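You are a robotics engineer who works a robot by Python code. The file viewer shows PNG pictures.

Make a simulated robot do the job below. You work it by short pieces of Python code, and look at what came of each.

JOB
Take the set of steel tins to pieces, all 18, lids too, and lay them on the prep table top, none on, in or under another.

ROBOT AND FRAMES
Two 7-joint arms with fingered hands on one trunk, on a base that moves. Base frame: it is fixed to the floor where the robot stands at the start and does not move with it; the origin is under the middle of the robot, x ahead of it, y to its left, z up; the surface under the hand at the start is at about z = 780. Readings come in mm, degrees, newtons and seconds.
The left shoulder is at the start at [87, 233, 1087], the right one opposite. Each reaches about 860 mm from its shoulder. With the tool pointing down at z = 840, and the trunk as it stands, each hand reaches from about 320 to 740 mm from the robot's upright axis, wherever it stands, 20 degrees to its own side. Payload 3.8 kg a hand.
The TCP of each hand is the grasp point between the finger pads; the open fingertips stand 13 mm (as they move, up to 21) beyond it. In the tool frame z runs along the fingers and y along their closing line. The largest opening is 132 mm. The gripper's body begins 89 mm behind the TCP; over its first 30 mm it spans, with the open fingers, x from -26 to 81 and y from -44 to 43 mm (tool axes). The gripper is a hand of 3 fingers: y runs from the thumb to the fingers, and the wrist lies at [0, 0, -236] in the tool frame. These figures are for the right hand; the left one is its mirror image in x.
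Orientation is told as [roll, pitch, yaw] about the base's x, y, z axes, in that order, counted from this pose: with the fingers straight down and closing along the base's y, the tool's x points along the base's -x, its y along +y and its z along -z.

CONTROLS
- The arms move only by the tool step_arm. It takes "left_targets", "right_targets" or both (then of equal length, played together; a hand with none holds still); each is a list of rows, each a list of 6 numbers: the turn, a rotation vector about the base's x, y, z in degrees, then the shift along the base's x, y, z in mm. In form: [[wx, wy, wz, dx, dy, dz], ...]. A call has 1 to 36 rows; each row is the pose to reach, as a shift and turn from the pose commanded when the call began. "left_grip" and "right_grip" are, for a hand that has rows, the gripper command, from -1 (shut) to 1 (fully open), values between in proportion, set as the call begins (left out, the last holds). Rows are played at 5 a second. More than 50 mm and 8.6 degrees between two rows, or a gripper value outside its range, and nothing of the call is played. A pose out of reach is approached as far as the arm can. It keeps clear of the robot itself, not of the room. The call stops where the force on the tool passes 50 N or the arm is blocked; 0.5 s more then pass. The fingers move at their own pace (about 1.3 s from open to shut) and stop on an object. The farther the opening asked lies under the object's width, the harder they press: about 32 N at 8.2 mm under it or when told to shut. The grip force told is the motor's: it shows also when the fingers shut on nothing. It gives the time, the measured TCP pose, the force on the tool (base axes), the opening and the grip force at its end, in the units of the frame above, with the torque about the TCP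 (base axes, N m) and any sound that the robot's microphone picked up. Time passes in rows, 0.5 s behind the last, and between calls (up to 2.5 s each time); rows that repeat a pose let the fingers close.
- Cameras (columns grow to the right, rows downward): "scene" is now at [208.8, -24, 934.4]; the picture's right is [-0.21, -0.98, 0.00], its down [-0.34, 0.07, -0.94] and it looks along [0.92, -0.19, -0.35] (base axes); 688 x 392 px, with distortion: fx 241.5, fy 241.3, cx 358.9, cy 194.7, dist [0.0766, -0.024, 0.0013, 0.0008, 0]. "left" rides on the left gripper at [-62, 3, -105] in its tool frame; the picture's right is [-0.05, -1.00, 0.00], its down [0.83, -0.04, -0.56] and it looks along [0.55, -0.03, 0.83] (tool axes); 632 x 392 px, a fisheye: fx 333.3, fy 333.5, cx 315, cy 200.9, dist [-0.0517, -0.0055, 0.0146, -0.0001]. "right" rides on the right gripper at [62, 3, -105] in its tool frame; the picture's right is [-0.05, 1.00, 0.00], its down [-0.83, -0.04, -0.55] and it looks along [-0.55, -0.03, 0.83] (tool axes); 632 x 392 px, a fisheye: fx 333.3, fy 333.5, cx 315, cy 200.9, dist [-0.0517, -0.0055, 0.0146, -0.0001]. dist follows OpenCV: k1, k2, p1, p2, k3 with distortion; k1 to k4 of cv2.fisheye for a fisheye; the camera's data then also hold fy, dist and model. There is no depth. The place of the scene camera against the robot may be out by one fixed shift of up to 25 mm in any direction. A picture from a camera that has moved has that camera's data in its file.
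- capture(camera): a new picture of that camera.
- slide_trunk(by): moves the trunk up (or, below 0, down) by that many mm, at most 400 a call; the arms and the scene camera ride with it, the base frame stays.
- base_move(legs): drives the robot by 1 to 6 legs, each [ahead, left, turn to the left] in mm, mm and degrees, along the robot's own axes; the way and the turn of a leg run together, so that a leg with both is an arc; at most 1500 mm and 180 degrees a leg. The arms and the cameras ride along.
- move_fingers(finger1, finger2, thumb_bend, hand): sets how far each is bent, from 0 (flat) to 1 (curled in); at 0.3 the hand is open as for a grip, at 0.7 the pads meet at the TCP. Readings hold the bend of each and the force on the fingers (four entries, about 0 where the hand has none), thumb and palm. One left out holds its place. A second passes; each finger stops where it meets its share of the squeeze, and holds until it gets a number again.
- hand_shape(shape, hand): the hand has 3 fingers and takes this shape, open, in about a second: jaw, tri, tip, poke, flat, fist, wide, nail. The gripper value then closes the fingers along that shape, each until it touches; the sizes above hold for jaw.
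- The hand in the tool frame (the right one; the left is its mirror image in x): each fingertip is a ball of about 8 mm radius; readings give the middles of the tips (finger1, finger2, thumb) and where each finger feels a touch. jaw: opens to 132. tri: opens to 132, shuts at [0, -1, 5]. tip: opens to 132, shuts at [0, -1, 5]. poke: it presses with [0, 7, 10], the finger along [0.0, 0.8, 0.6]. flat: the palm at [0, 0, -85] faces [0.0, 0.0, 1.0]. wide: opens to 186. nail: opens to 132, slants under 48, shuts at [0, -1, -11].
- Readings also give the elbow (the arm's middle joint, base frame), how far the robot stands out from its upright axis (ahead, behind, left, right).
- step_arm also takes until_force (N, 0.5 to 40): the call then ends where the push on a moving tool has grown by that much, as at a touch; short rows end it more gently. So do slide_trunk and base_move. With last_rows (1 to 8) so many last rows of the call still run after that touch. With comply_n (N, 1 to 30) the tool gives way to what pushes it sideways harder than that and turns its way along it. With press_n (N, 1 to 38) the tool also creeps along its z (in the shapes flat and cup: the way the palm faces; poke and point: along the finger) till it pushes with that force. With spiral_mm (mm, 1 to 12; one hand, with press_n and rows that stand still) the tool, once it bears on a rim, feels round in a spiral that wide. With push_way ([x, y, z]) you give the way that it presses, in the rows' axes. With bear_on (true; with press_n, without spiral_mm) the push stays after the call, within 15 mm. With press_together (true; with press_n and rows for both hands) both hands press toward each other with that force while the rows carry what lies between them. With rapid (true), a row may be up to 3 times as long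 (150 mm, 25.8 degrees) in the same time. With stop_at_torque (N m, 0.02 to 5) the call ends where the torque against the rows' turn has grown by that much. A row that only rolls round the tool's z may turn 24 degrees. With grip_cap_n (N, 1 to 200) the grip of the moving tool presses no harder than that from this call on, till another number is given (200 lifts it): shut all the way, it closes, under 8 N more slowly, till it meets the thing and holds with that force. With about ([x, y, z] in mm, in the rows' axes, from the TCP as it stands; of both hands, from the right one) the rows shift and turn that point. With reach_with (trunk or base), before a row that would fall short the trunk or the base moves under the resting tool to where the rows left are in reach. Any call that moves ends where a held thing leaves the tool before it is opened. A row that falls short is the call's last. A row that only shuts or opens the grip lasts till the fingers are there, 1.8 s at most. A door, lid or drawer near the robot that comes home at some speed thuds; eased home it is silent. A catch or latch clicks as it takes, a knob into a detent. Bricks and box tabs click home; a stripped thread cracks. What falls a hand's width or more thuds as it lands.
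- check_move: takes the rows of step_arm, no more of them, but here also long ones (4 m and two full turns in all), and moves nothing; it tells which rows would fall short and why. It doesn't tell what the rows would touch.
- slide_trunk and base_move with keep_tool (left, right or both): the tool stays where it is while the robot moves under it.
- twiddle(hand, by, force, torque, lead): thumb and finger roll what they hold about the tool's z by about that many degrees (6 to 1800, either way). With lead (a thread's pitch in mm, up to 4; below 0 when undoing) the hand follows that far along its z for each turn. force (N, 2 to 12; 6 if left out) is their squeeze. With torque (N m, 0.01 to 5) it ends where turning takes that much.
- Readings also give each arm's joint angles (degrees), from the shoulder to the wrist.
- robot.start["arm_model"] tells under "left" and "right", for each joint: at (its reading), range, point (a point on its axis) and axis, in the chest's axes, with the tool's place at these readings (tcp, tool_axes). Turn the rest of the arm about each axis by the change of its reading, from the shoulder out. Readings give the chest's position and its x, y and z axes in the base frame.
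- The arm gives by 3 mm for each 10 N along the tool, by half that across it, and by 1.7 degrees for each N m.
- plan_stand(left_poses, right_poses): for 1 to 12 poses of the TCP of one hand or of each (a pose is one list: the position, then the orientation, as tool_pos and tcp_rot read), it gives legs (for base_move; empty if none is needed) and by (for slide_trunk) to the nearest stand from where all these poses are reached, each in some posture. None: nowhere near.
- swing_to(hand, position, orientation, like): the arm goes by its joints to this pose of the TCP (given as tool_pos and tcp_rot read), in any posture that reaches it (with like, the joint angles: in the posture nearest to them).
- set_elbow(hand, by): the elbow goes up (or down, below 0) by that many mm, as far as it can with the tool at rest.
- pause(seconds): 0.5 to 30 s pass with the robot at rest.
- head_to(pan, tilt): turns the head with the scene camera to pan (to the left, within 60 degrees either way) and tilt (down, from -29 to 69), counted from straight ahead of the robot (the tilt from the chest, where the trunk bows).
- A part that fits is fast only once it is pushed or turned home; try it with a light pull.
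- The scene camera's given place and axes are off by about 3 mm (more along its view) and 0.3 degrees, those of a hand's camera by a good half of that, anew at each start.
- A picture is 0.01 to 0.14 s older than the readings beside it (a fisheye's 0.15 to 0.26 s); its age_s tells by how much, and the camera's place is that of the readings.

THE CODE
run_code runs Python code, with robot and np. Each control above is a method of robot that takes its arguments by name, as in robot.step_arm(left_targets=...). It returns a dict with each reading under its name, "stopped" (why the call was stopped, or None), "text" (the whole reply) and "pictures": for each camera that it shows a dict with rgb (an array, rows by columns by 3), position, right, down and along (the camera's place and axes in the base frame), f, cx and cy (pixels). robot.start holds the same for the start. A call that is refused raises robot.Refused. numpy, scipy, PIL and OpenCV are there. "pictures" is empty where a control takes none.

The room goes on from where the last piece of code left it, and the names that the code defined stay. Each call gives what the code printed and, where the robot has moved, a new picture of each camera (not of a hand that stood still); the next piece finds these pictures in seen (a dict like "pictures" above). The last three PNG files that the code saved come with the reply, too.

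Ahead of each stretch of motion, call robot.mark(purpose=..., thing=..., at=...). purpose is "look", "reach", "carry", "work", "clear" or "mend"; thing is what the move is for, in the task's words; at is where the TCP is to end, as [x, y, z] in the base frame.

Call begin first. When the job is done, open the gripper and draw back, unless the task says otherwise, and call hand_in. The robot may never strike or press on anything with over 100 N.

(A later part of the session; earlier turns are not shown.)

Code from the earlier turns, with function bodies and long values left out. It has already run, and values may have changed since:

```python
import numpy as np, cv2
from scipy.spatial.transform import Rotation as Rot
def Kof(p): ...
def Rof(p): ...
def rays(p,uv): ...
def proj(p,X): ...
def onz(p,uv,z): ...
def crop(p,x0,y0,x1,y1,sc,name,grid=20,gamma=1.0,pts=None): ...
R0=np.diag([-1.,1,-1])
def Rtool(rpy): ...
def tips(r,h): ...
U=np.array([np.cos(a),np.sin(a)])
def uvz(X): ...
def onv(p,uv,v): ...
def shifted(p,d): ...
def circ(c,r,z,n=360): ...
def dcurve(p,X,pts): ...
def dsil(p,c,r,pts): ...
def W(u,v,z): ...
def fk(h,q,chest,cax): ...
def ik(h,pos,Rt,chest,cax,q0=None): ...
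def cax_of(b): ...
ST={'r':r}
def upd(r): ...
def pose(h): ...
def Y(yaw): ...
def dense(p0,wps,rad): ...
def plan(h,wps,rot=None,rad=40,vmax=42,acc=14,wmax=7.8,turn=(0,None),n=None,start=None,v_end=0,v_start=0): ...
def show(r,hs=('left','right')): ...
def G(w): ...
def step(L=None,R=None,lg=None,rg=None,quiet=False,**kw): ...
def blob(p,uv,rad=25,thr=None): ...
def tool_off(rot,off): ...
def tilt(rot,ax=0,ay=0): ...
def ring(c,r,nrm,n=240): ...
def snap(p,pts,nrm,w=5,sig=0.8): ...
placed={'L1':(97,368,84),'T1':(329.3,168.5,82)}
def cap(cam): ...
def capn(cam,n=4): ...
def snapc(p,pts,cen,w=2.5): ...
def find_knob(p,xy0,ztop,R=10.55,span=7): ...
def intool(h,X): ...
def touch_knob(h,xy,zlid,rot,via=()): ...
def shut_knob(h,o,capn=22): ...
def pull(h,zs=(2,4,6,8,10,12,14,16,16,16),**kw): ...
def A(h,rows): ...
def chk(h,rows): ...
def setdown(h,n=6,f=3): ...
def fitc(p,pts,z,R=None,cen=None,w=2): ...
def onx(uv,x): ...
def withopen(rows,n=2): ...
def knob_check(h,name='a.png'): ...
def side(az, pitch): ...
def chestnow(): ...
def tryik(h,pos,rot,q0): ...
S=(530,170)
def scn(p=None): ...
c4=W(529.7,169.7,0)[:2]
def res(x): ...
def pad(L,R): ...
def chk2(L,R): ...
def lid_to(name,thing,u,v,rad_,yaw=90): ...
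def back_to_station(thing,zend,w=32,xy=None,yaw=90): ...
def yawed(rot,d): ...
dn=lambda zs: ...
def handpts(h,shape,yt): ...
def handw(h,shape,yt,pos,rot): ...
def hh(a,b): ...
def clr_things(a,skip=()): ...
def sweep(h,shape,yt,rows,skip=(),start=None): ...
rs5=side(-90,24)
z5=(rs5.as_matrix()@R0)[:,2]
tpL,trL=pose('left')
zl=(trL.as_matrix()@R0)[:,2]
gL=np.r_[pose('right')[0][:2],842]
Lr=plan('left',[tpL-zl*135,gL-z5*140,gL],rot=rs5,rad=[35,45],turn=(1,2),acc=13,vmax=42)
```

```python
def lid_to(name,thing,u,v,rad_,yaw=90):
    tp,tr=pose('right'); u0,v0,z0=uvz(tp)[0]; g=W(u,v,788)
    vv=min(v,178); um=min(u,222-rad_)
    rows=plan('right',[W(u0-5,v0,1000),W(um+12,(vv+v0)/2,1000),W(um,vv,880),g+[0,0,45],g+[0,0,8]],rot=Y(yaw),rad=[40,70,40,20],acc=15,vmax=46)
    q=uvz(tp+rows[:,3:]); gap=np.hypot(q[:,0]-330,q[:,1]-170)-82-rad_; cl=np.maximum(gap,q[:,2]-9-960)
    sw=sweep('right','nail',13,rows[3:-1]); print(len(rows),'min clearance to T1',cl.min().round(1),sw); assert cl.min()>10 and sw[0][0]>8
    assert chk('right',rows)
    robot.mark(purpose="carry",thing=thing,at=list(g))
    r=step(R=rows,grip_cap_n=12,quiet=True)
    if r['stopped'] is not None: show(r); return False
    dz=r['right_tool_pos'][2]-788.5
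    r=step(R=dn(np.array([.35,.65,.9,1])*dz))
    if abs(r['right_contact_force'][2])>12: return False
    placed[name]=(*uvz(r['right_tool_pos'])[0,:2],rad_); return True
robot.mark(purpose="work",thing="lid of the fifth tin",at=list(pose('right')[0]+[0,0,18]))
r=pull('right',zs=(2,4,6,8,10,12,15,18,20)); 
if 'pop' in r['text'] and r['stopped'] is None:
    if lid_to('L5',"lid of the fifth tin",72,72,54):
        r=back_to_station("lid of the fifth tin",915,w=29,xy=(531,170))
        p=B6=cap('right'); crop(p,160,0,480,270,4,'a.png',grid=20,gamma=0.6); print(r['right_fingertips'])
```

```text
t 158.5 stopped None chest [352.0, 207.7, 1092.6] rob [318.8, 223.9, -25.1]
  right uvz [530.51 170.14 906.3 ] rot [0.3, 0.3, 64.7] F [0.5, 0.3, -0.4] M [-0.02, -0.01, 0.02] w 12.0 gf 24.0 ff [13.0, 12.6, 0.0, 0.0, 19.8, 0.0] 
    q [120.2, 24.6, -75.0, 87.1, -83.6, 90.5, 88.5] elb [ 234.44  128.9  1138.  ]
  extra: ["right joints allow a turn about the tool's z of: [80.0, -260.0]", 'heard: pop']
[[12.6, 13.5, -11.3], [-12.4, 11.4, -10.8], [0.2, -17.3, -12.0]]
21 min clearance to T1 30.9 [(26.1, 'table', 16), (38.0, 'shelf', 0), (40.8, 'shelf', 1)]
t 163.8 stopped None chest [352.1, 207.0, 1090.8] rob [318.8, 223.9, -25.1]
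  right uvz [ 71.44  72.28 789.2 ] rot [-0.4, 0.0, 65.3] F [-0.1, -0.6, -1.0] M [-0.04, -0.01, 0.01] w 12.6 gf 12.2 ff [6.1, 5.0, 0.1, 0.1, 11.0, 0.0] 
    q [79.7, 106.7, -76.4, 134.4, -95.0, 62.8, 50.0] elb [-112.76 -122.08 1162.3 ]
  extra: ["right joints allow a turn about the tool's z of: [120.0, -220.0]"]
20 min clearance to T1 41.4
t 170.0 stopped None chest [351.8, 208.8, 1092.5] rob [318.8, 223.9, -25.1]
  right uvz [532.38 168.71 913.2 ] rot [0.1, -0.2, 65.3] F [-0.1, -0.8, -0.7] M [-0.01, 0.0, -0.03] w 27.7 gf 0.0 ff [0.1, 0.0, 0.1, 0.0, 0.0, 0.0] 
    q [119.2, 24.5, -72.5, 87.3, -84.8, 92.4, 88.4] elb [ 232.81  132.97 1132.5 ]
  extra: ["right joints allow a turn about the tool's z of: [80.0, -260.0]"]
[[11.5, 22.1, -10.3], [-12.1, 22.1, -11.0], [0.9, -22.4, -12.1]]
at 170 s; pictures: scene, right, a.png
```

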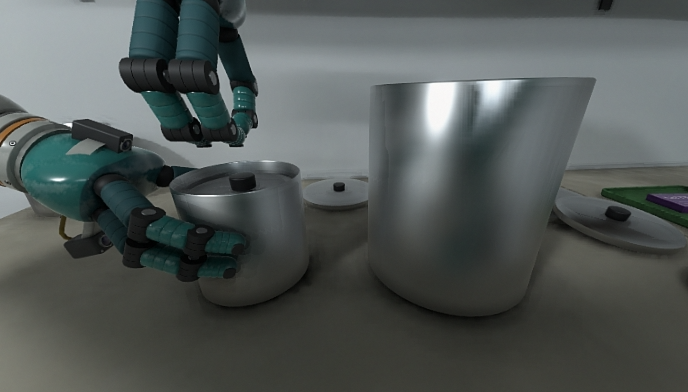

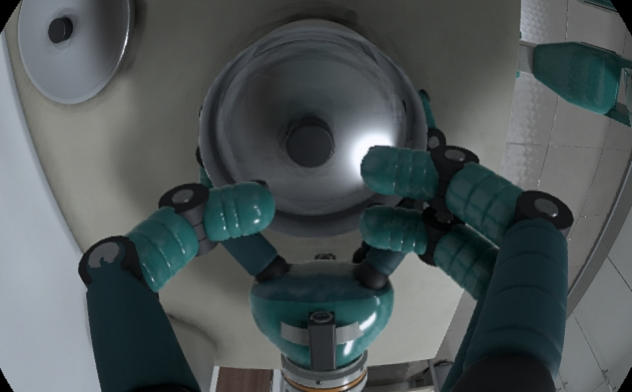

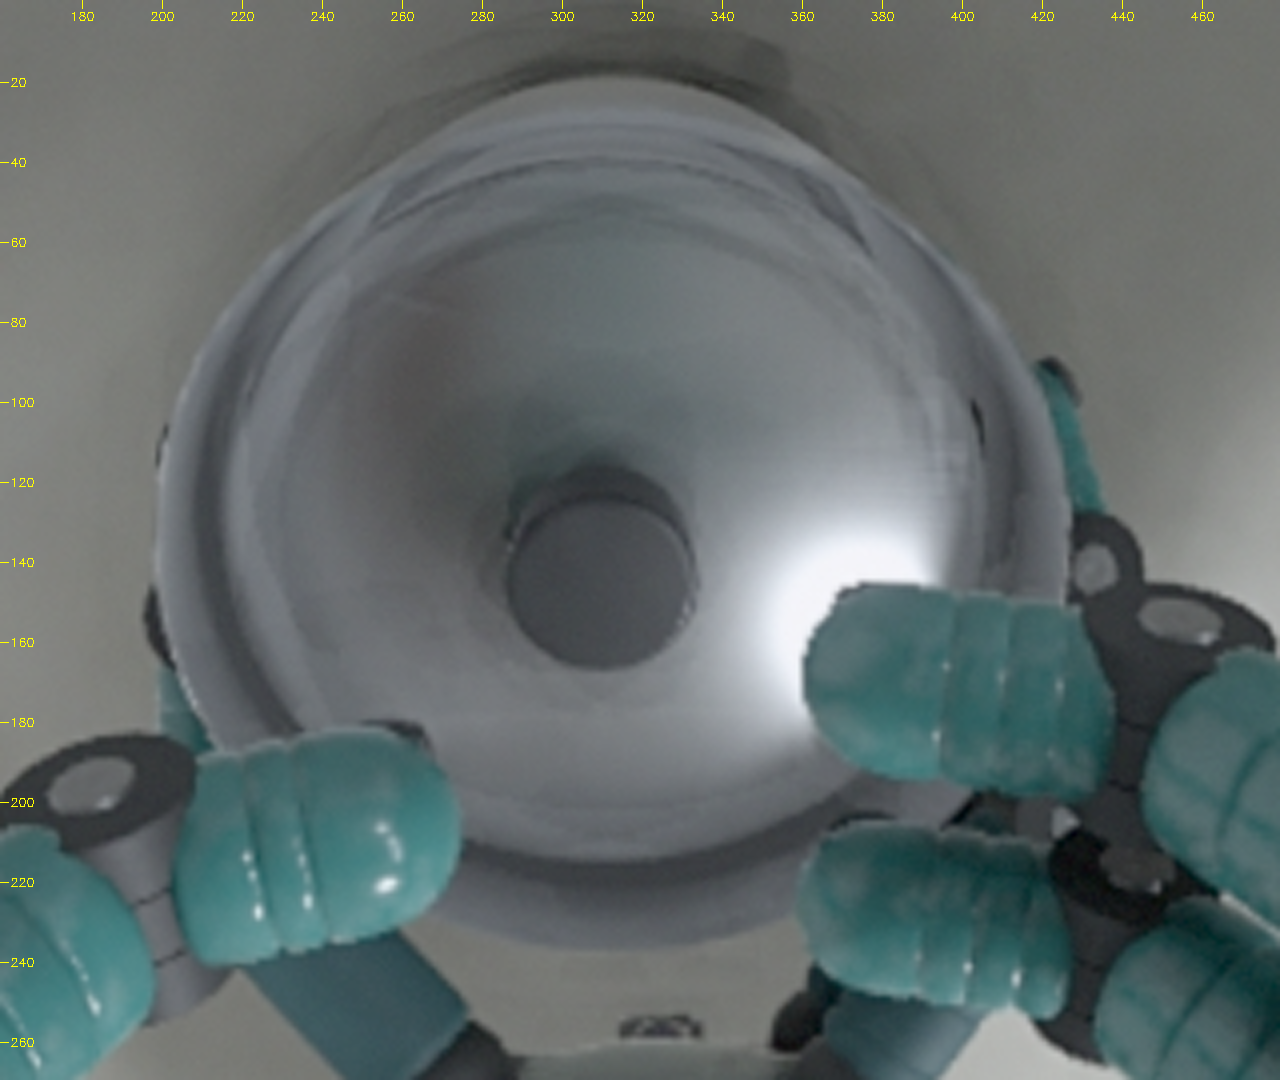

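```python
print('rim5'); fitc(p,[(198,135),(208,88),(245,48),(310,26),(380,48),(415,88),(427,135),(315,237),(275,231),(360,228),(208,180)],885,w=1.5)
print('knob'); kk=fitc(p,[(285.7,145),(334,145),(310,167),(310,123)],885,R=10.55,w=0)
for z in (868,871): print('lid6'); fitc(p,[(215.5,128),(226,88),(258,53),(310,38.5),(362,53),(395,88),(406,130),(312,215),(280,210),(350,207),(232,178)],z,w=1.5)
k6,sc_=find_knob(p,c4,883); print(uvz(np.r_[k6,883]),sc_)
ps=scn(); crop(ps,160,130,320,220,7,'a.png',grid=10,gamma=0.7)
```

```text
rim5
  uvz [528.8  168.63 885.  ] R 51.6 res 0.54
knob
  uvz [528.35 169.39 885.58] R 10.6 res 0.09
lid6
  uvz [530.84 169.53 868.  ] R 47.4 res 0.93
lid6
  uvz [529.59 169.43 871.  ] R 46.4 res 0.93
[[529.08 169.33 883.  ]] 0.20000000000000007
at 170 s; pictures: a.png
```

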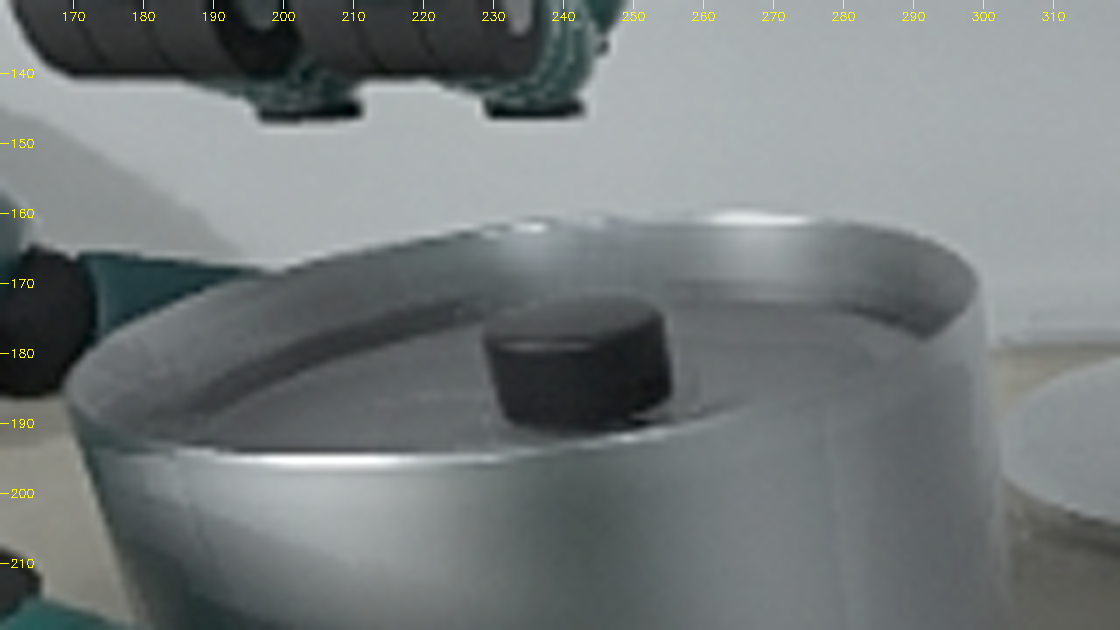

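```python
k6=W(529,169.4,0)[:2]
robot.mark(purpose="reach",thing="sixth tin",at=[*k6,870])
r=touch_knob('right',k6+tool_off(Y(90),[0,-1.5,0])[:2],871.5,Y(90))
o=knob_check('right')
ps=scn(); crop(ps,150,110,320,220,7,'b.png',grid=10,gamma=0.7)
```

```text
t 172.2 stopped stopped in row 2 (right hand): the force on the tool changed by as much as was asked; the commanded pose now lies on the row's line, as far along as the tool got chest [352.1, 209.0, 1089.4] rob [318.8, 223.9, -25.1]
  right uvz [528.61 169.37 875.5 ] rot [0.1, -0.2, 64.5] F [-1.3, 0.7, 0.9] M [-0.03, -0.01, 0.01] w 28.7 gf 0.0 ff [0.4, 0.1, 0.1, 0.0, 1.8, 0.0] 
    q [117.3, 24.7, -76.0, 88.6, -86.7, 88.5, 89.2] elb [ 228.05  135.08 1118.1 ]
  extra: ["right joints allow a turn about the tool's z of: [80.0, -260.0]", "stopped in row 2 (right hand): the force on the tool changed by as much as was asked; the commanded pose now lies on the row's line, as far along as the tool got"]
knob off [ 2.09 -1.04] score 0.20000000000000007 px [312.34 200.28]
at 172 s; pictures: scene, right, a.png, b.png
```

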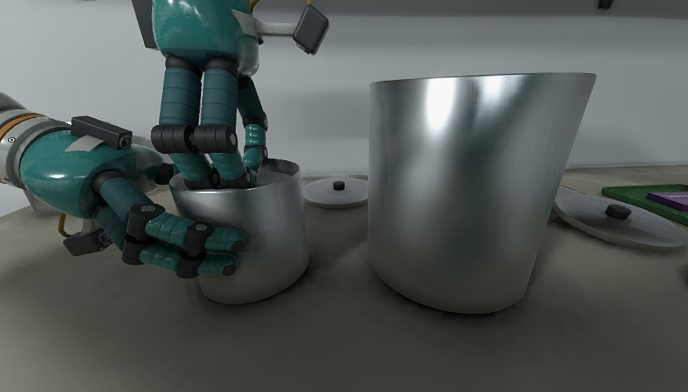

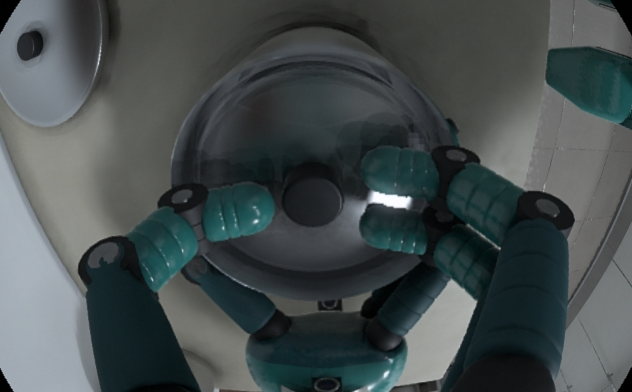

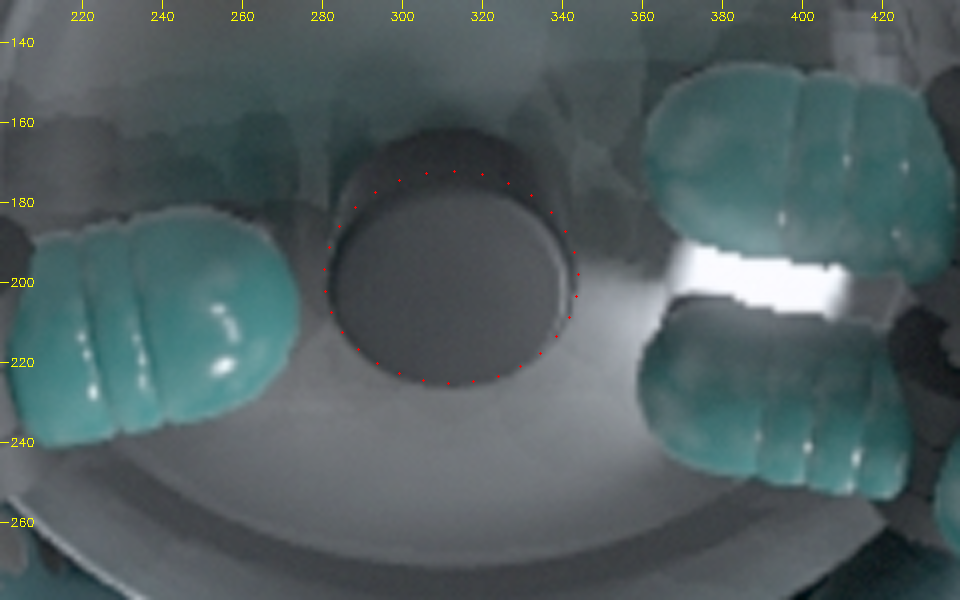

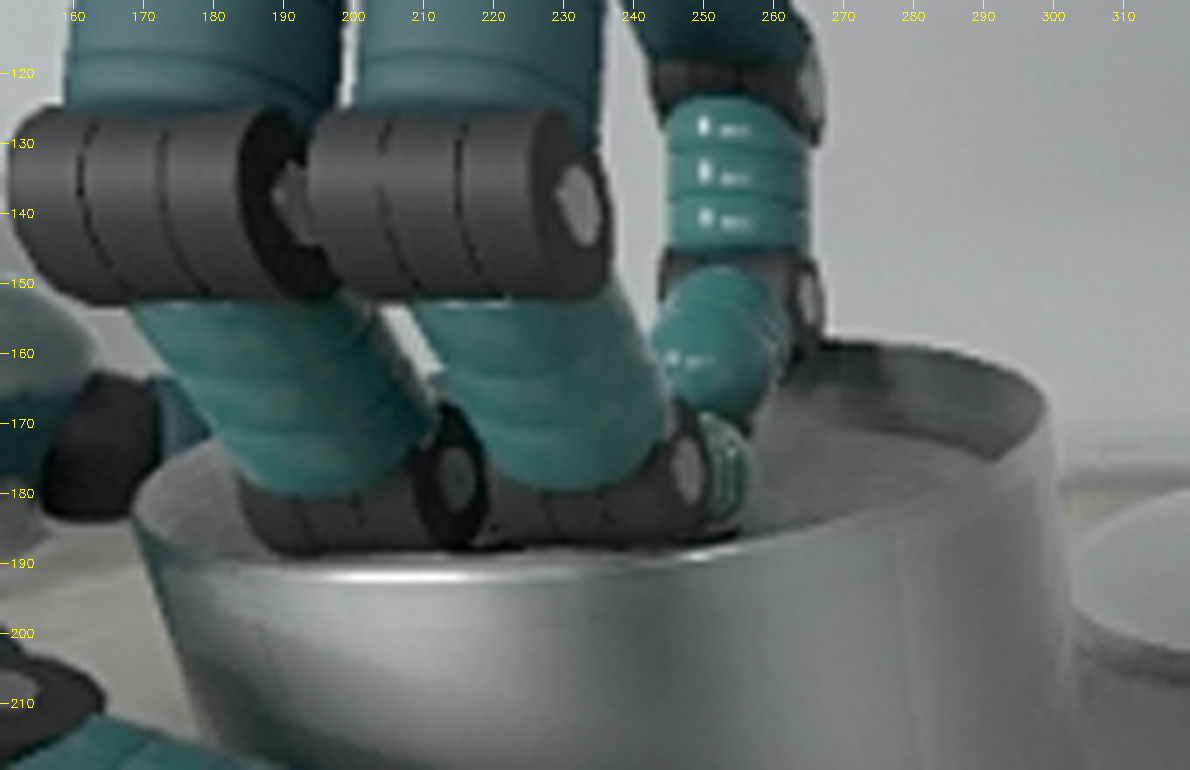

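```python
d=tool_off(Y(90),[0,0.5,0])
r=step(R=np.array([[0,0,0,*d]]*2),rg=G(21)); print(r['right_fingertips'])
r=step(R=dn((2,4,6,8)),until_force=3); print(r['right_fingertips'])
o=knob_check('right')
ps=scn(); crop(ps,150,110,320,220,7,'b.png',grid=10,gamma=0.7)
```

```text
t 173.2 stopped stopped in row 1 (right hand): the held thing left the tool; the commanded pose is now the measured one chest [352.3, 208.9, 1089.4] rob [318.8, 223.9, -25.1]
  right uvz [528.54 170.17 875.4 ] rot [0.2, -0.2, 64.5] F [1.0, -1.1, 1.2] M [0.04, 0.01, 0.01] w 17.5 gf 11.9 ff [0.1, 3.7, 0.0, 0.0, 5.3, 0.0] 
    q [117.2, 24.7, -76.0, 88.4, -86.7, 88.5, 89.1] elb [ 227.25  135.01 1115.3 ]
  extra: ["right joints allow a turn about the tool's z of: [80.0, -260.0]", 'stopped in row 1 (right hand): the held thing left the tool; the commanded pose is now the measured one']
[[11.9, 14.2, -14.3], [-11.9, 16.1, -12.0], [0.8, -16.0, -14.4]]
t 174.8 stopped stopped in row 4 (right hand): the force on the tool changed by as much as was asked; the commanded pose now lies on the row's line, as far along as the tool got chest [352.2, 209.0, 1089.4] rob [318.8, 223.9, -25.1]
  right uvz [528.41 169.9  869.8 ] rot [0.2, -0.2, 64.5] F [1.6, 0.0, 0.7] M [0.02, 0.01, 0.02] w 16.8 gf 0.7 ff [0.1, 1.0, 0.1, 0.1, 1.9, 0.0] 
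    q [116.8, 24.5, -76.4, 88.5, -87.2, 88.1, 89.1] elb [ 230.74  133.49 1112.3 ]
  extra: ["right joints allow a turn about the tool's z of: [80.0, -260.0]", "stopped in row 4 (right hand): the force on the tool changed by as much as was asked; the commanded pose now lies on the row's line, as far along as the tool got"]
[[12.4, 16.2, -10.6], [-11.6, 16.2, -11.0], [0.3, -16.8, -12.4]]
knob off [-3.    0.76] score 0.17300301886247976 px [317.81 212.76]
at 175 s; pictures: scene, right, a.png, b.png
```

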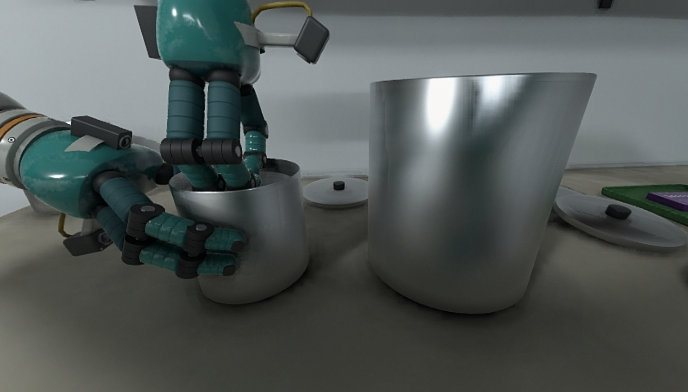

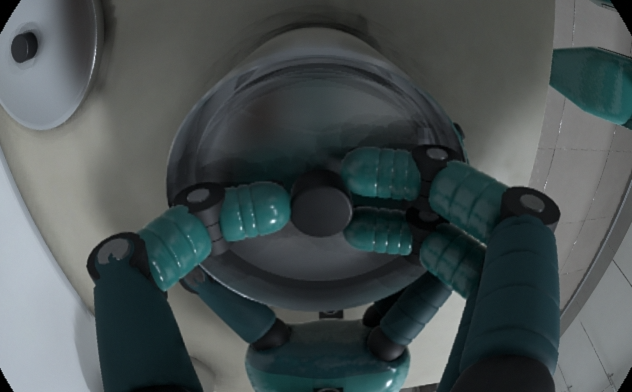

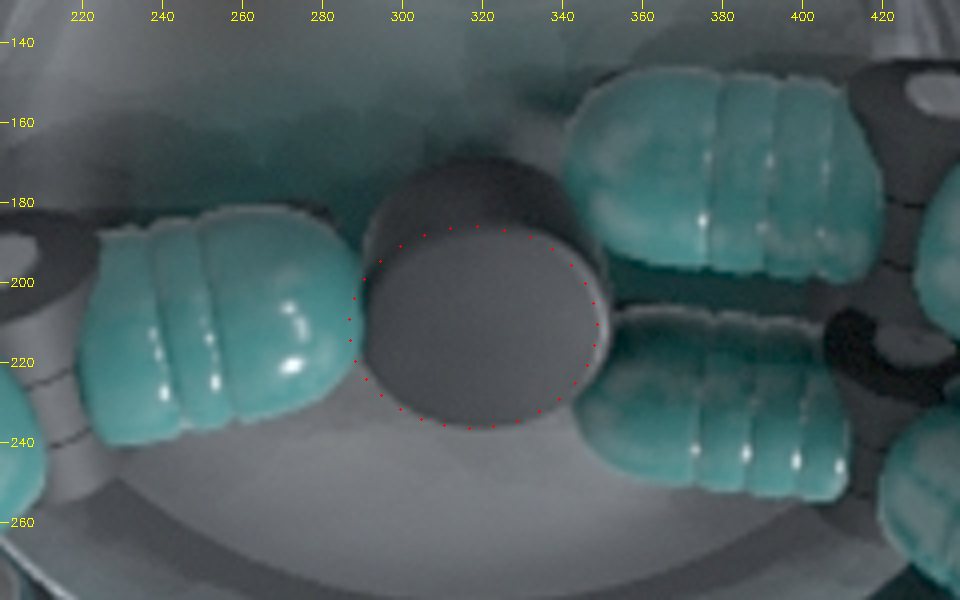

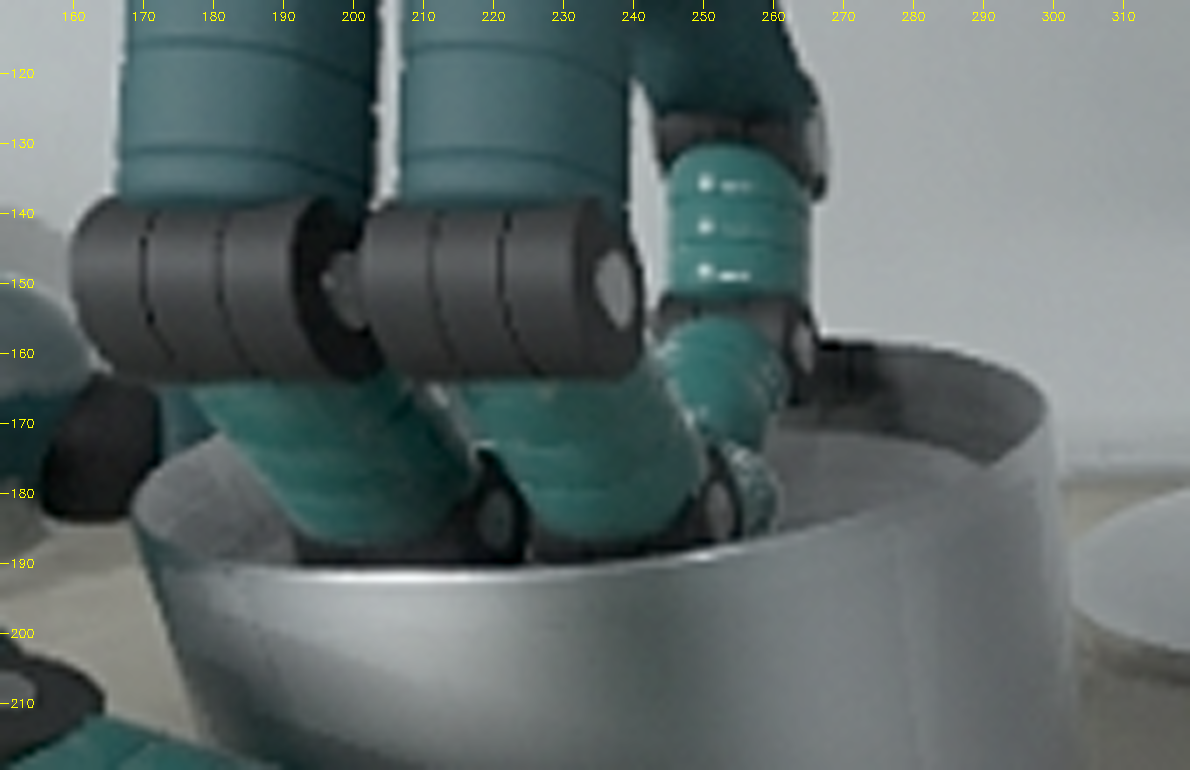

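```python
r=shut_knob('right',np.array([-2.5,0.5]),22)
robot.mark(purpose="carry",thing="sixth tin",at=[*k6,887])
r=pull('right',zs=(2,4,7,10,13,16,17))
```

```text
t 176.4 stopped None chest [352.1, 208.9, 1089.4] rob [318.8, 223.9, -25.1]
  right uvz [529.38 170.33 869.1 ] rot [0.4, -0.5, 64.6] F [0.0, -2.8, 2.6] M [0.1, 0.09, 0.02] w 14.1 gf 21.6 ff [6.7, 11.6, 0.0, 0.0, 18.6, 0.0] 
    q [116.7, 24.2, -76.4, 88.0, -87.1, 88.0, 88.9] elb [ 230.73  135.15 1115.1 ]
  extra: ["right joints allow a turn about the tool's z of: [80.0, -260.0]"]
[[12.7, 13.2, -11.8], [-11.6, 16.2, -11.0], [0.1, -14.5, -12.8]] [880.88 880.31 881.8 ]
t 178.0 stopped None chest [352.5, 209.0, 1089.4] rob [318.8, 223.9, -25.1]
  right uvz [530.51 170.14 884.1 ] rot [0.3, -0.3, 64.6] F [-0.3, -1.6, -4.6] M [-0.03, -0.02, 0.0] w 11.9 gf 22.0 ff [8.5, 11.4, 0.1, 0.0, 19.0, 0.0] 
    q [118.0, 24.5, -75.5, 87.9, -86.0, 89.2, 89.1] elb [ 232.89  133.37 1119.9 ]
  extra: ["right joints allow a turn about the tool's z of: [80.0, -260.0]"]
[[12.5, 13.2, -11.6], [-12.2, 16.3, -10.1], [0.1, -14.5, -12.8]]
at 178 s; pictures: scene, right
```

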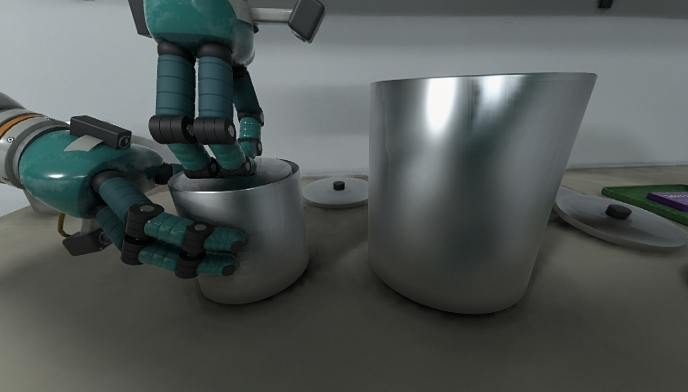

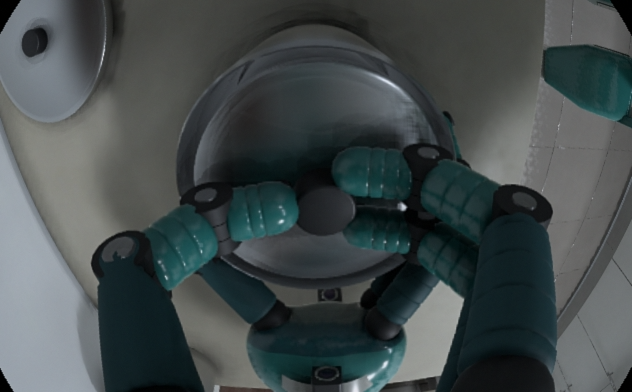

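```python
def tinclear(h,rows,rt,skip=()):
    tp,_=pose(h); q=uvz(tp+rows[:,3:]); return min((np.hypot(q[:,0]-u,q[:,1]-v)-r_-rt).min() for k,(u,v,r_) in placed.items() if k not in skip)
def swap(name,thing,nxt,u,v,rt,dyaw,hin,zrim,via=None):
    tpR,trR=pose('right'); tpL,trL=pose('left')
    zup=zrim+38+hin
    Rup=plan('right',[np.r_[tpR[:2],zup]],acc=9,vmax=34,v_start=6)
    gL=W(u,v,tpL[2]+5); via=via or ((531+u)/2+15,(170+v)/2-25)
    Lr=plan('left',[tpL+[0,0,13]+np.r_[U*8,0],W(*via,tpL[2]+20),gL+[0,0,15],gL],rot=yawed(trL,dyaw),rad=[10,100,12],turn=(1,3),acc=12,vmax=40)
    sw=sweep('left','jaw',rt+8,Lr); tc=tinclear('left',Lr,rt); print(len(Lr),sw,tc); assert sw[0][0]>6 and tc>10
    robot.mark(purpose="carry",thing=nxt,at=[*tpR[:2],zup])
    r=step(R=Rup); assert r['stopped'] is None and r['right_gripper_width']>5
    gR=W(*S,780+hin-1.5+7)
    qq=uvz(tpL+Lr[:,3:]); nw=int(np.argmax(np.hypot(qq[:,0]-S[0],qq[:,1]-S[1])>2*rt-5))
    Rd=np.r_[np.zeros((nw,6)),plan('right',[gR],acc=8,vmax=30)]
    assert chk2(Lr,Rd)
    robot.mark(purpose="carry",thing=thing,at=list(gL))
    r=step(L=Lr,R=Rd); assert r['stopped'] is None
    dl=r['left_tool_pos'][2]-tpL[2]+0.7; dr=r['right_tool_pos'][2]-(780+hin-1.5)+1.5
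    fr=np.array([.35,.7,.92,1])
    r=step(L=dn(fr*dl),R=dn(fr*dr)); placed[name]=(*uvz(r['left_tool_pos'])[0,:2],rt); return r
r=swap('T5',"fifth tin","sixth tin",708,398,51.5,62,88.5,885)
```

```text
13 [(14.5, 'T4', 12), (14.6, 'T4', 11), (17.9, 'T4', 10)] 43.824333790883514
t 179.7 stopped None chest [352.5, 208.9, 1089.4] rob [318.8, 223.9, -25.1]
  right uvz [ 530.19  170.17 1012.7 ] rot [0.3, -0.3, 64.6] F [-0.6, 0.4, -3.8] M [-0.01, 0.02, -0.01] w 11.8 gf 22.2 ff [8.7, 13.6, 0.0, 0.0, 18.7, 0.0] 
    q [129.1, 25.9, -67.8, 81.7, -76.2, 99.8, 86.5] elb [ 242.31  122.36 1189.3 ]
  extra: ["right joints allow a turn about the tool's z of: [90.0, -260.0]"]
t 182.7 stopped None chest [352.6, 208.9, 1089.4] rob [318.8, 223.9, -25.1]
  left uvz [707.82 397.06 844.3 ] rot [-0.3, 65.6, 126.6] F [-0.4, 0.2, -2.1] M [-0.03, 0.01, -0.03] w 95.7 gf 25.1 ff [12.0, 11.6, 0.0, 0.0, 23.4, 0.1] 
    q [75.3, 82.6, -72.0, 99.7, -6.2, -8.4, 4.2] elb [ 951.34  -25.55 1064.8 ]
  right uvz [530.51 170.14 874.3 ] rot [0.3, -0.3, 64.6] F [0.1, -0.2, -3.6] M [-0.02, -0.03, 0.01] w 11.6 gf 22.0 ff [8.2, 14.5, 0.0, 0.0, 18.8, 0.0] 
    q [117.0, 24.3, -76.0, 88.1, -87.0, 88.5, 89.1] elb [ 231.99  135.23 1115.5 ]
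  extra: ["left joints allow a turn about the tool's z of: [260.0, -340.0]", "right joints allow a turn about the tool's z of: [80.0, -260.0]"]
t 183.8 stopped None chest [352.4, 208.9, 1089.5] rob [318.9, 223.9, -25.1]
  left uvz [708.61 399.46 842.  ] rot [-0.4, 65.8, 126.7] F [0.7, -0.7, 0.3] M [0.02, 0.04, 0.0] w 95.7 gf 24.6 ff [12.0, 12.0, 0.0, 0.0, 23.7, 0.0] 
    q [74.6, 82.0, -71.4, 99.2, -6.6, -8.3, 4.1] elb [ 949.08  -23.28 1064.5 ]
  right uvz [530.24 170.27 868.  ] rot [0.3, -0.3, 64.6] F [2.5, -0.7, 3.7] M [0.06, 0.1, -0.02] w 12.0 gf 22.2 ff [8.5, 16.5, 0.1, 0.0, 23.0, 0.0] 
    q [116.5, 24.1, -76.2, 88.0, -87.4, 88.0, 89.0] elb [ 234.77  133.16 1109.6 ]
  extra: ["left joints allow a turn about the tool's z of: [260.0, -340.0]", "right joints allow a turn about the tool's z of: [80.0, -260.0]"]
at 184 s; pictures: scene, right, left
```

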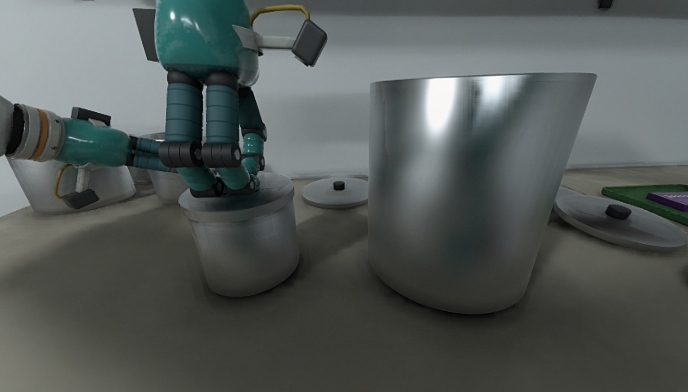

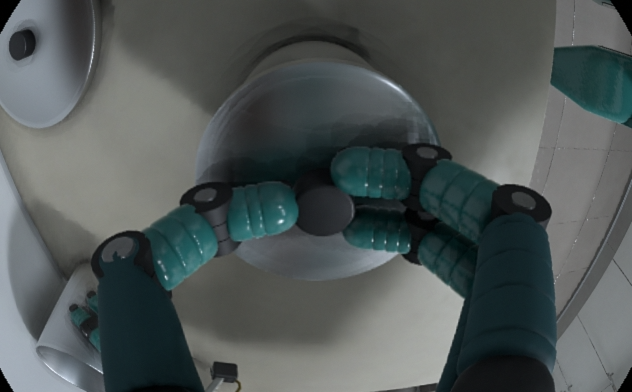

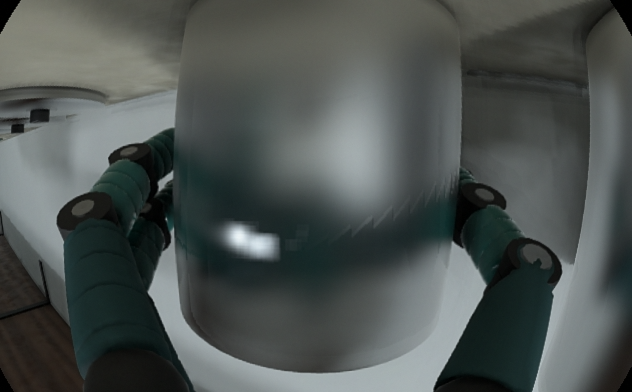

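```python
ps=scn(); c6=pose('right')[0][:2]
print(proj(ps,tips(ST['r'],'right')))
crop(ps,160,150,320,310,6,'a.png',grid=10,gamma=0.7,pts=np.r_[proj(ps,circ(c6,44,780,60)),proj(ps,circ(c6,46.3,869.5,60)),proj(ps,tips(ST['r'],'right'))])
p=cap('right'); crop(p,180,20,460,300,4,'b.png',grid=20,gamma=0.6,pts=np.r_[proj(p,circ(c6,44,780,60)),proj(p,circ(c6,46.3,869.5,60))])
```

```text
[[244.12 183.73]
 [212.11 185.5 ]
 [240.49 173.23]]
at 184 s; pictures: a.png, b.png
```

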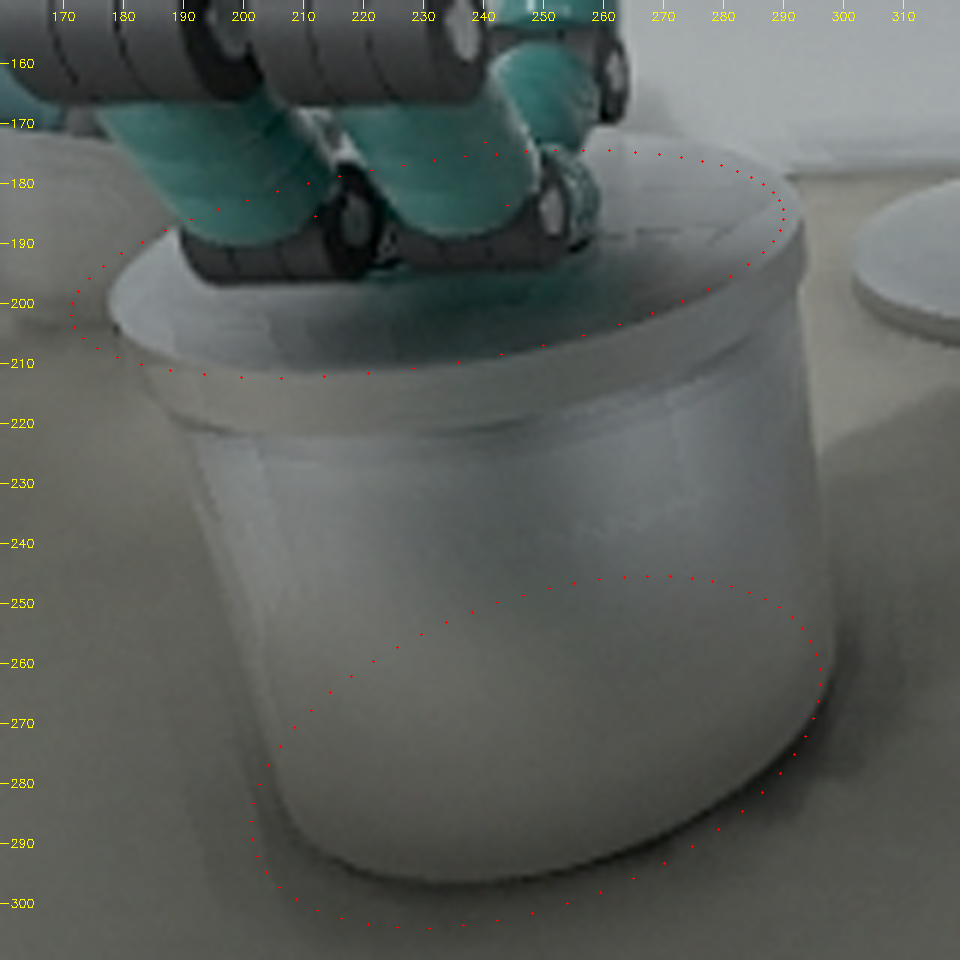

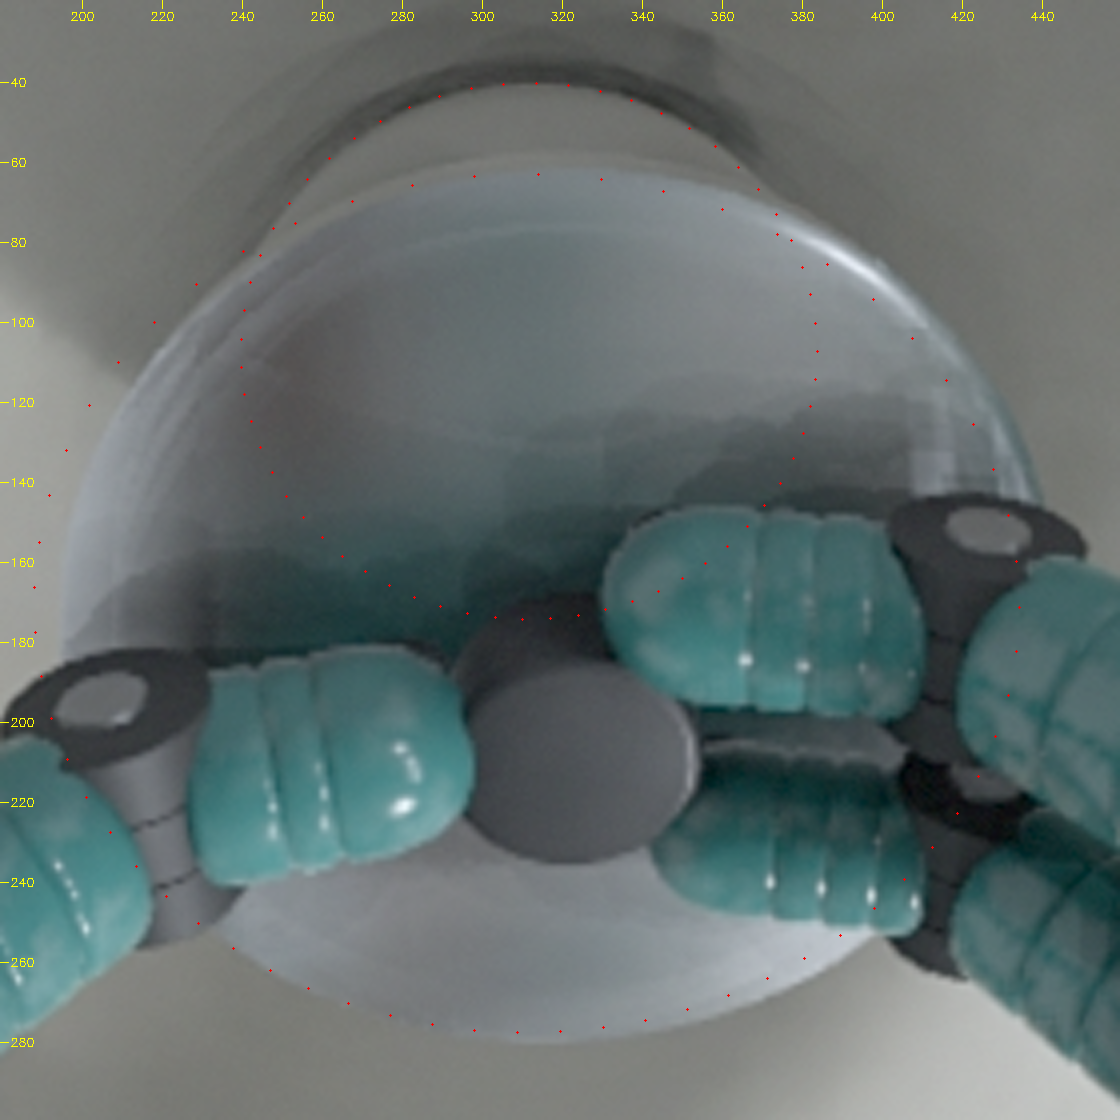

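```python
def left_next(prev,thing,rt_prev,rt,zg,pit,xy,back=120,go=True):
    rsn=side(-90,pit); zn=(rsn.as_matrix()@R0)[:,2]
    tpL,trL=pose('left'); zl=(trL.as_matrix()@R0)[:,2]
    gL=np.r_[xy,zg]; w0=2*rt_prev+16; w1=2*rt+26
    Lr=plan('left',[tpL-zl*back,gL-zn*135,gL],rot=rsn,rad=[35,45],turn=(1,2),acc=13,vmax=42)
    sw=sweep('left','jaw',max(w0,w1)/2+8,Lr[3:]); a=handw('right','nail',13,*pose('right'))
    hhm=min(hh(a,handw('left','jaw',w1/2+8,tpL+r_[3:],Rot.from_rotvec(np.radians(r_[:3]))*trL)) for r_ in Lr)
    print(len(Lr),sw,'hands',round(hhm,1)); assert sw[0][0]>5 and hhm>5 and chk('left',Lr)
    if not go: return
    robot.mark(purpose="clear",thing=prev,at=list(tpL))
    r=step(L=np.zeros((1,6)),lg=G(w0),quiet=True)
    robot.mark(purpose="reach",thing=thing,at=list(gL))
    r=step(L=Lr,lg=G(max(w0,w1)),quiet=True); assert r['stopped'] is None, r['text']
    r=step(L=np.zeros((1,6)),lg=-1,grip_cap_n=25); print(r['left_fingertips']); show(r,['right']); return r
r=left_next("fifth tin","sixth tin",51.5,44,830,27,W(530.3,169.3,0)[:2])
if r['left_grasp_force']>15:
    robot.mark(purpose="work",thing="lid of the sixth tin",at=list(pose('right')[0]+[0,0,20]))
    r=pull('right',zs=(2,4,6,8,10,12,15,18,21,23))
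```

```text
19 [(-4.1, 'T4', 0), (2.7, 'T4', 1), (18.4, 'T4', 2)] hands 20.9
Traceback (most recent call last):
  File "code67", line 16, in <module>
    r=left_next("fifth tin","sixth tin",51.5,44,830,27,W(530.3,169.3,0)[:2])
  File "code67", line 9, in left_next
    print(len(Lr),sw,'hands',round(hhm,1)); assert sw[0][0]>5 and hhm>5 and chk('left',Lr)
                                                   ^^^^^^^^^^^^^^^^^^^^^^^^^^^^^^^^^^^^^^^
AssertionError
at 184 s; pictures: none, as the robot has not moved
```

```python
def left_next(prev,thing,rt_prev,rt,zg,pit,xy,back=120,lat=0,go=True):
    rsn=side(-90,pit); zn=(rsn.as_matrix()@R0)[:,2]
    tpL,trL=pose('left'); M=trL.as_matrix()@R0; zl=M[:,2]; yl=M[:,1]
    gL=np.r_[xy,zg]; w0=2*rt_prev+12; w1=2*rt+26
    Lr=plan('left',[tpL-zl*45+yl*lat*.08,tpL-zl*back+yl*lat,gL-zn*135,gL],rot=rsn,rad=[20,35,45],turn=(1,3),acc=13,vmax=42)
    sw=sweep('left','jaw',max(w0,w1)/2+8,Lr[2:]); a=handw('right','nail',13,*pose('right'))
    hhm=min(hh(a,handw('left','jaw',w1/2+8,tpL+r_[3:],Rot.from_rotvec(np.radians(r_[:3]))*trL)) for r_ in Lr)
    print(len(Lr),sw,'hands',round(hhm,1)); 
    if not go: return
    assert sw[0][0]>5 and hhm>5 and chk('left',Lr)
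    robot.mark(purpose="clear",thing=prev,at=list(tpL))
    r=step(L=np.zeros((1,6)),lg=G(w0),quiet=True)
    robot.mark(purpose="reach",thing=thing,at=list(gL))
    r=step(L=Lr,lg=G(max(w0,w1)),quiet=True); assert r['stopped'] is None, r['text']
    r=step(L=np.zeros((1,6)),lg=-1,grip_cap_n=25); print(r['left_fingertips']); show(r,['right']); return r
for lat in (20,35,50,65): left_next("fifth tin","sixth tin",51.5,44,830,27,W(530.3,169.3,0)[:2],lat=lat,go=False)
```

```text
17 [(4.1, 'T4', 0), (5.8, 'T4', 1), (13.7, 'T4', 2)] hands 20.9
17 [(6.5, 'T4', 0), (11.7, 'T4', 1), (15.0, 'T5', 2)] hands 20.9
17 [(6.9, 'T5', 1), (7.8, 'T5', 2), (8.7, 'T4', 0)] hands 20.9
17 [(1.6, 'T5', 2), (2.5, 'T5', 1), (7.1, 'T5', 3)] hands 20.9
at 184 s; pictures: none, as the robot has not moved
```

```python
r=left_next("fifth tin","sixth tin",51.5,44,830,27,W(530.3,169.3,0)[:2],lat=40)
if r['left_grasp_force']>15:
    robot.mark(purpose="work",thing="lid of the sixth tin",at=list(pose('right')[0]+[0,0,20]))
    r=pull('right',zs=(2,4,6,8,10,12,15,18,21,23))
```

```text
17 [(7.2, 'T4', 0), (10.1, 'T5', 1), (12.6, 'T5', 2)] hands 20.9
t 191.3 stopped None chest [352.1, 209.1, 1089.8] rob [318.8, 223.9, -25.1]
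  left uvz [528.47 167.67 828.2 ] rot [0.4, 63.1, 65.3] F [-2.0, -0.5, 0.6] M [0.0, 0.01, -0.04] w 78.8 gf 25.2 ff [13.0, 13.4, 0.0, 0.0, 24.3, 0.0] 
    q [65.3, 77.4, -59.8, 111.9, -38.9, 36.7, 8.3] elb [ 943.93  -27.94 1028.6 ]
  extra: ["left joints allow a turn about the tool's z of: [200.0, -230.0]"]
[[-12.3, 49.2, 4.7], [11.9, 46.2, 4.9], [-0.5, -49.7, 4.3]]
t 191.3 stopped None chest [352.1, 209.1, 1089.8] rob [318.8, 223.9, -25.1]
  right uvz [529.09 169.47 866.1 ] rot [0.5, -0.2, 64.6] F [2.1, 1.1, 0.6] M [-0.01, 0.14, -0.01] w 12.9 gf 21.7 ff [11.9, 16.9, 0.0, 0.1, 21.4, 0.0] 
    q [116.4, 24.0, -76.5, 87.9, -87.4, 88.0, 89.0] elb [ 230.76  130.95 1112.6 ]
  extra: ["left joints allow a turn about the tool's z of: [200.0, -230.0]"]
t 193.6 stopped None chest [352.3, 209.0, 1089.8] rob [318.8, 223.9, -25.1]
  right uvz [530.71 169.38 889.7 ] rot [0.3, -0.3, 64.7] F [0.3, -0.4, -0.4] M [-0.01, 0.02, 0.01] w 12.2 gf 21.7 ff [8.4, 16.7, 0.0, 0.1, 21.0, 0.0] 
    q [118.3, 24.5, -75.0, 87.8, -85.6, 89.7, 89.0] elb [ 232.17  134.92 1124.9 ]
  extra: ["right joints allow a turn about the tool's z of: [80.0, -260.0]", 'heard: pop']
[[12.2, 11.7, -9.9], [-11.9, 15.8, -10.8], [0.1, -14.5, -12.8]]
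at 194 s; pictures: scene, right, left
```

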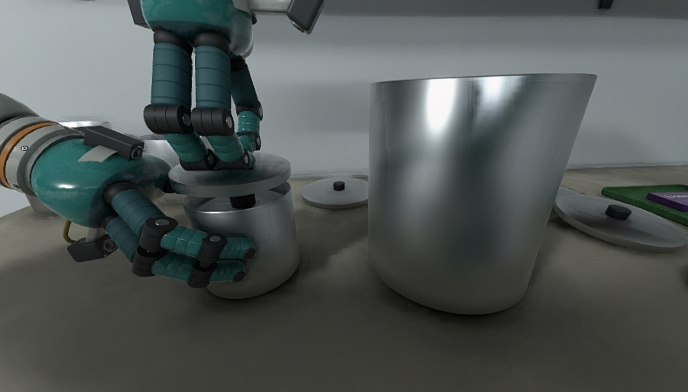

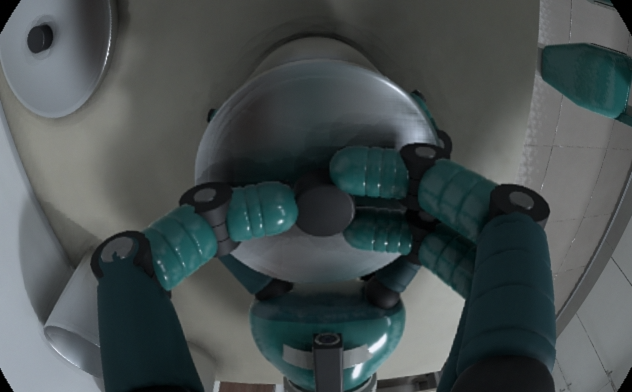

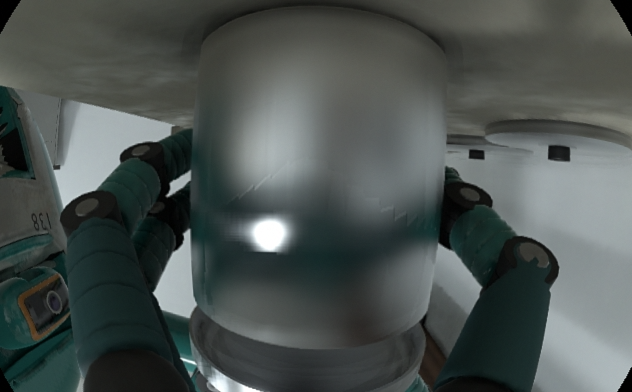

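```python
if lid_to('L6',"lid of the sixth tin",186,68,46.5):
    r=back_to_station("lid of the sixth tin",905,w=70,xy=(529,169))
    if r['stopped'] is None:
        r=upd(robot.hand_shape(shape='jaw',hand='right'))
    p=B7=cap('right'); crop(p,160,0,480,270,4,'a.png',grid=20,gamma=0.6); print(r['right_fingertips'])
    ps=scn(); crop(ps,160,150,320,310,6,'b.png',grid=10,gamma=0.7)
```

```text
20 min clearance to T1 15.0 [(25.8, 'table', 15), (38.2, 'shelf', 0), (40.7, 'shelf', 1)]
t 199.1 stopped None chest [351.9, 208.3, 1093.4] rob [318.8, 223.9, -25.1]
  right uvz [185.64  68.02 789.8 ] rot [0.0, -0.2, 64.6] F [-0.3, 1.0, 1.6] M [-0.02, 0.06, 0.02] w 12.4 gf 12.0 ff [4.2, 9.4, 0.0, 0.1, 12.2, 0.1] 
    q [81.0, 86.1, -69.3, 140.3, -101.3, 76.8, 75.9] elb [ -85.48  -34.95 1098.9 ]
  extra: ["right joints allow a turn about the tool's z of: [90.0, -250.0]"]
20 min clearance to T1 31.4
t 205.4 stopped None chest [350.6, 208.8, 1095.1] rob [318.8, 223.9, -25.1]
  right uvz [529.26 169.84 903.2 ] rot [-0.1, -0.1, 65.1] F [0.0, 0.3, -0.1] M [0.02, -0.03, 0.01] w 70.3 gf 0.0 ff [0.1, 0.1, 0.0, 0.0, 0.0, 0.0] 
    q [116.6, 24.0, -71.9, 87.8, -87.3, 92.8, 88.6] elb [ 233.06  131.86 1123.5 ]
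  extra: ["right joints allow a turn about the tool's z of: [80.0, -260.0]"]
[[11.6, 72.3, 6.6], [-12.4, 73.7, 5.0], [-0.3, -74.4, 4.4]]
at 206 s; pictures: scene, right, a.png, b.png
```

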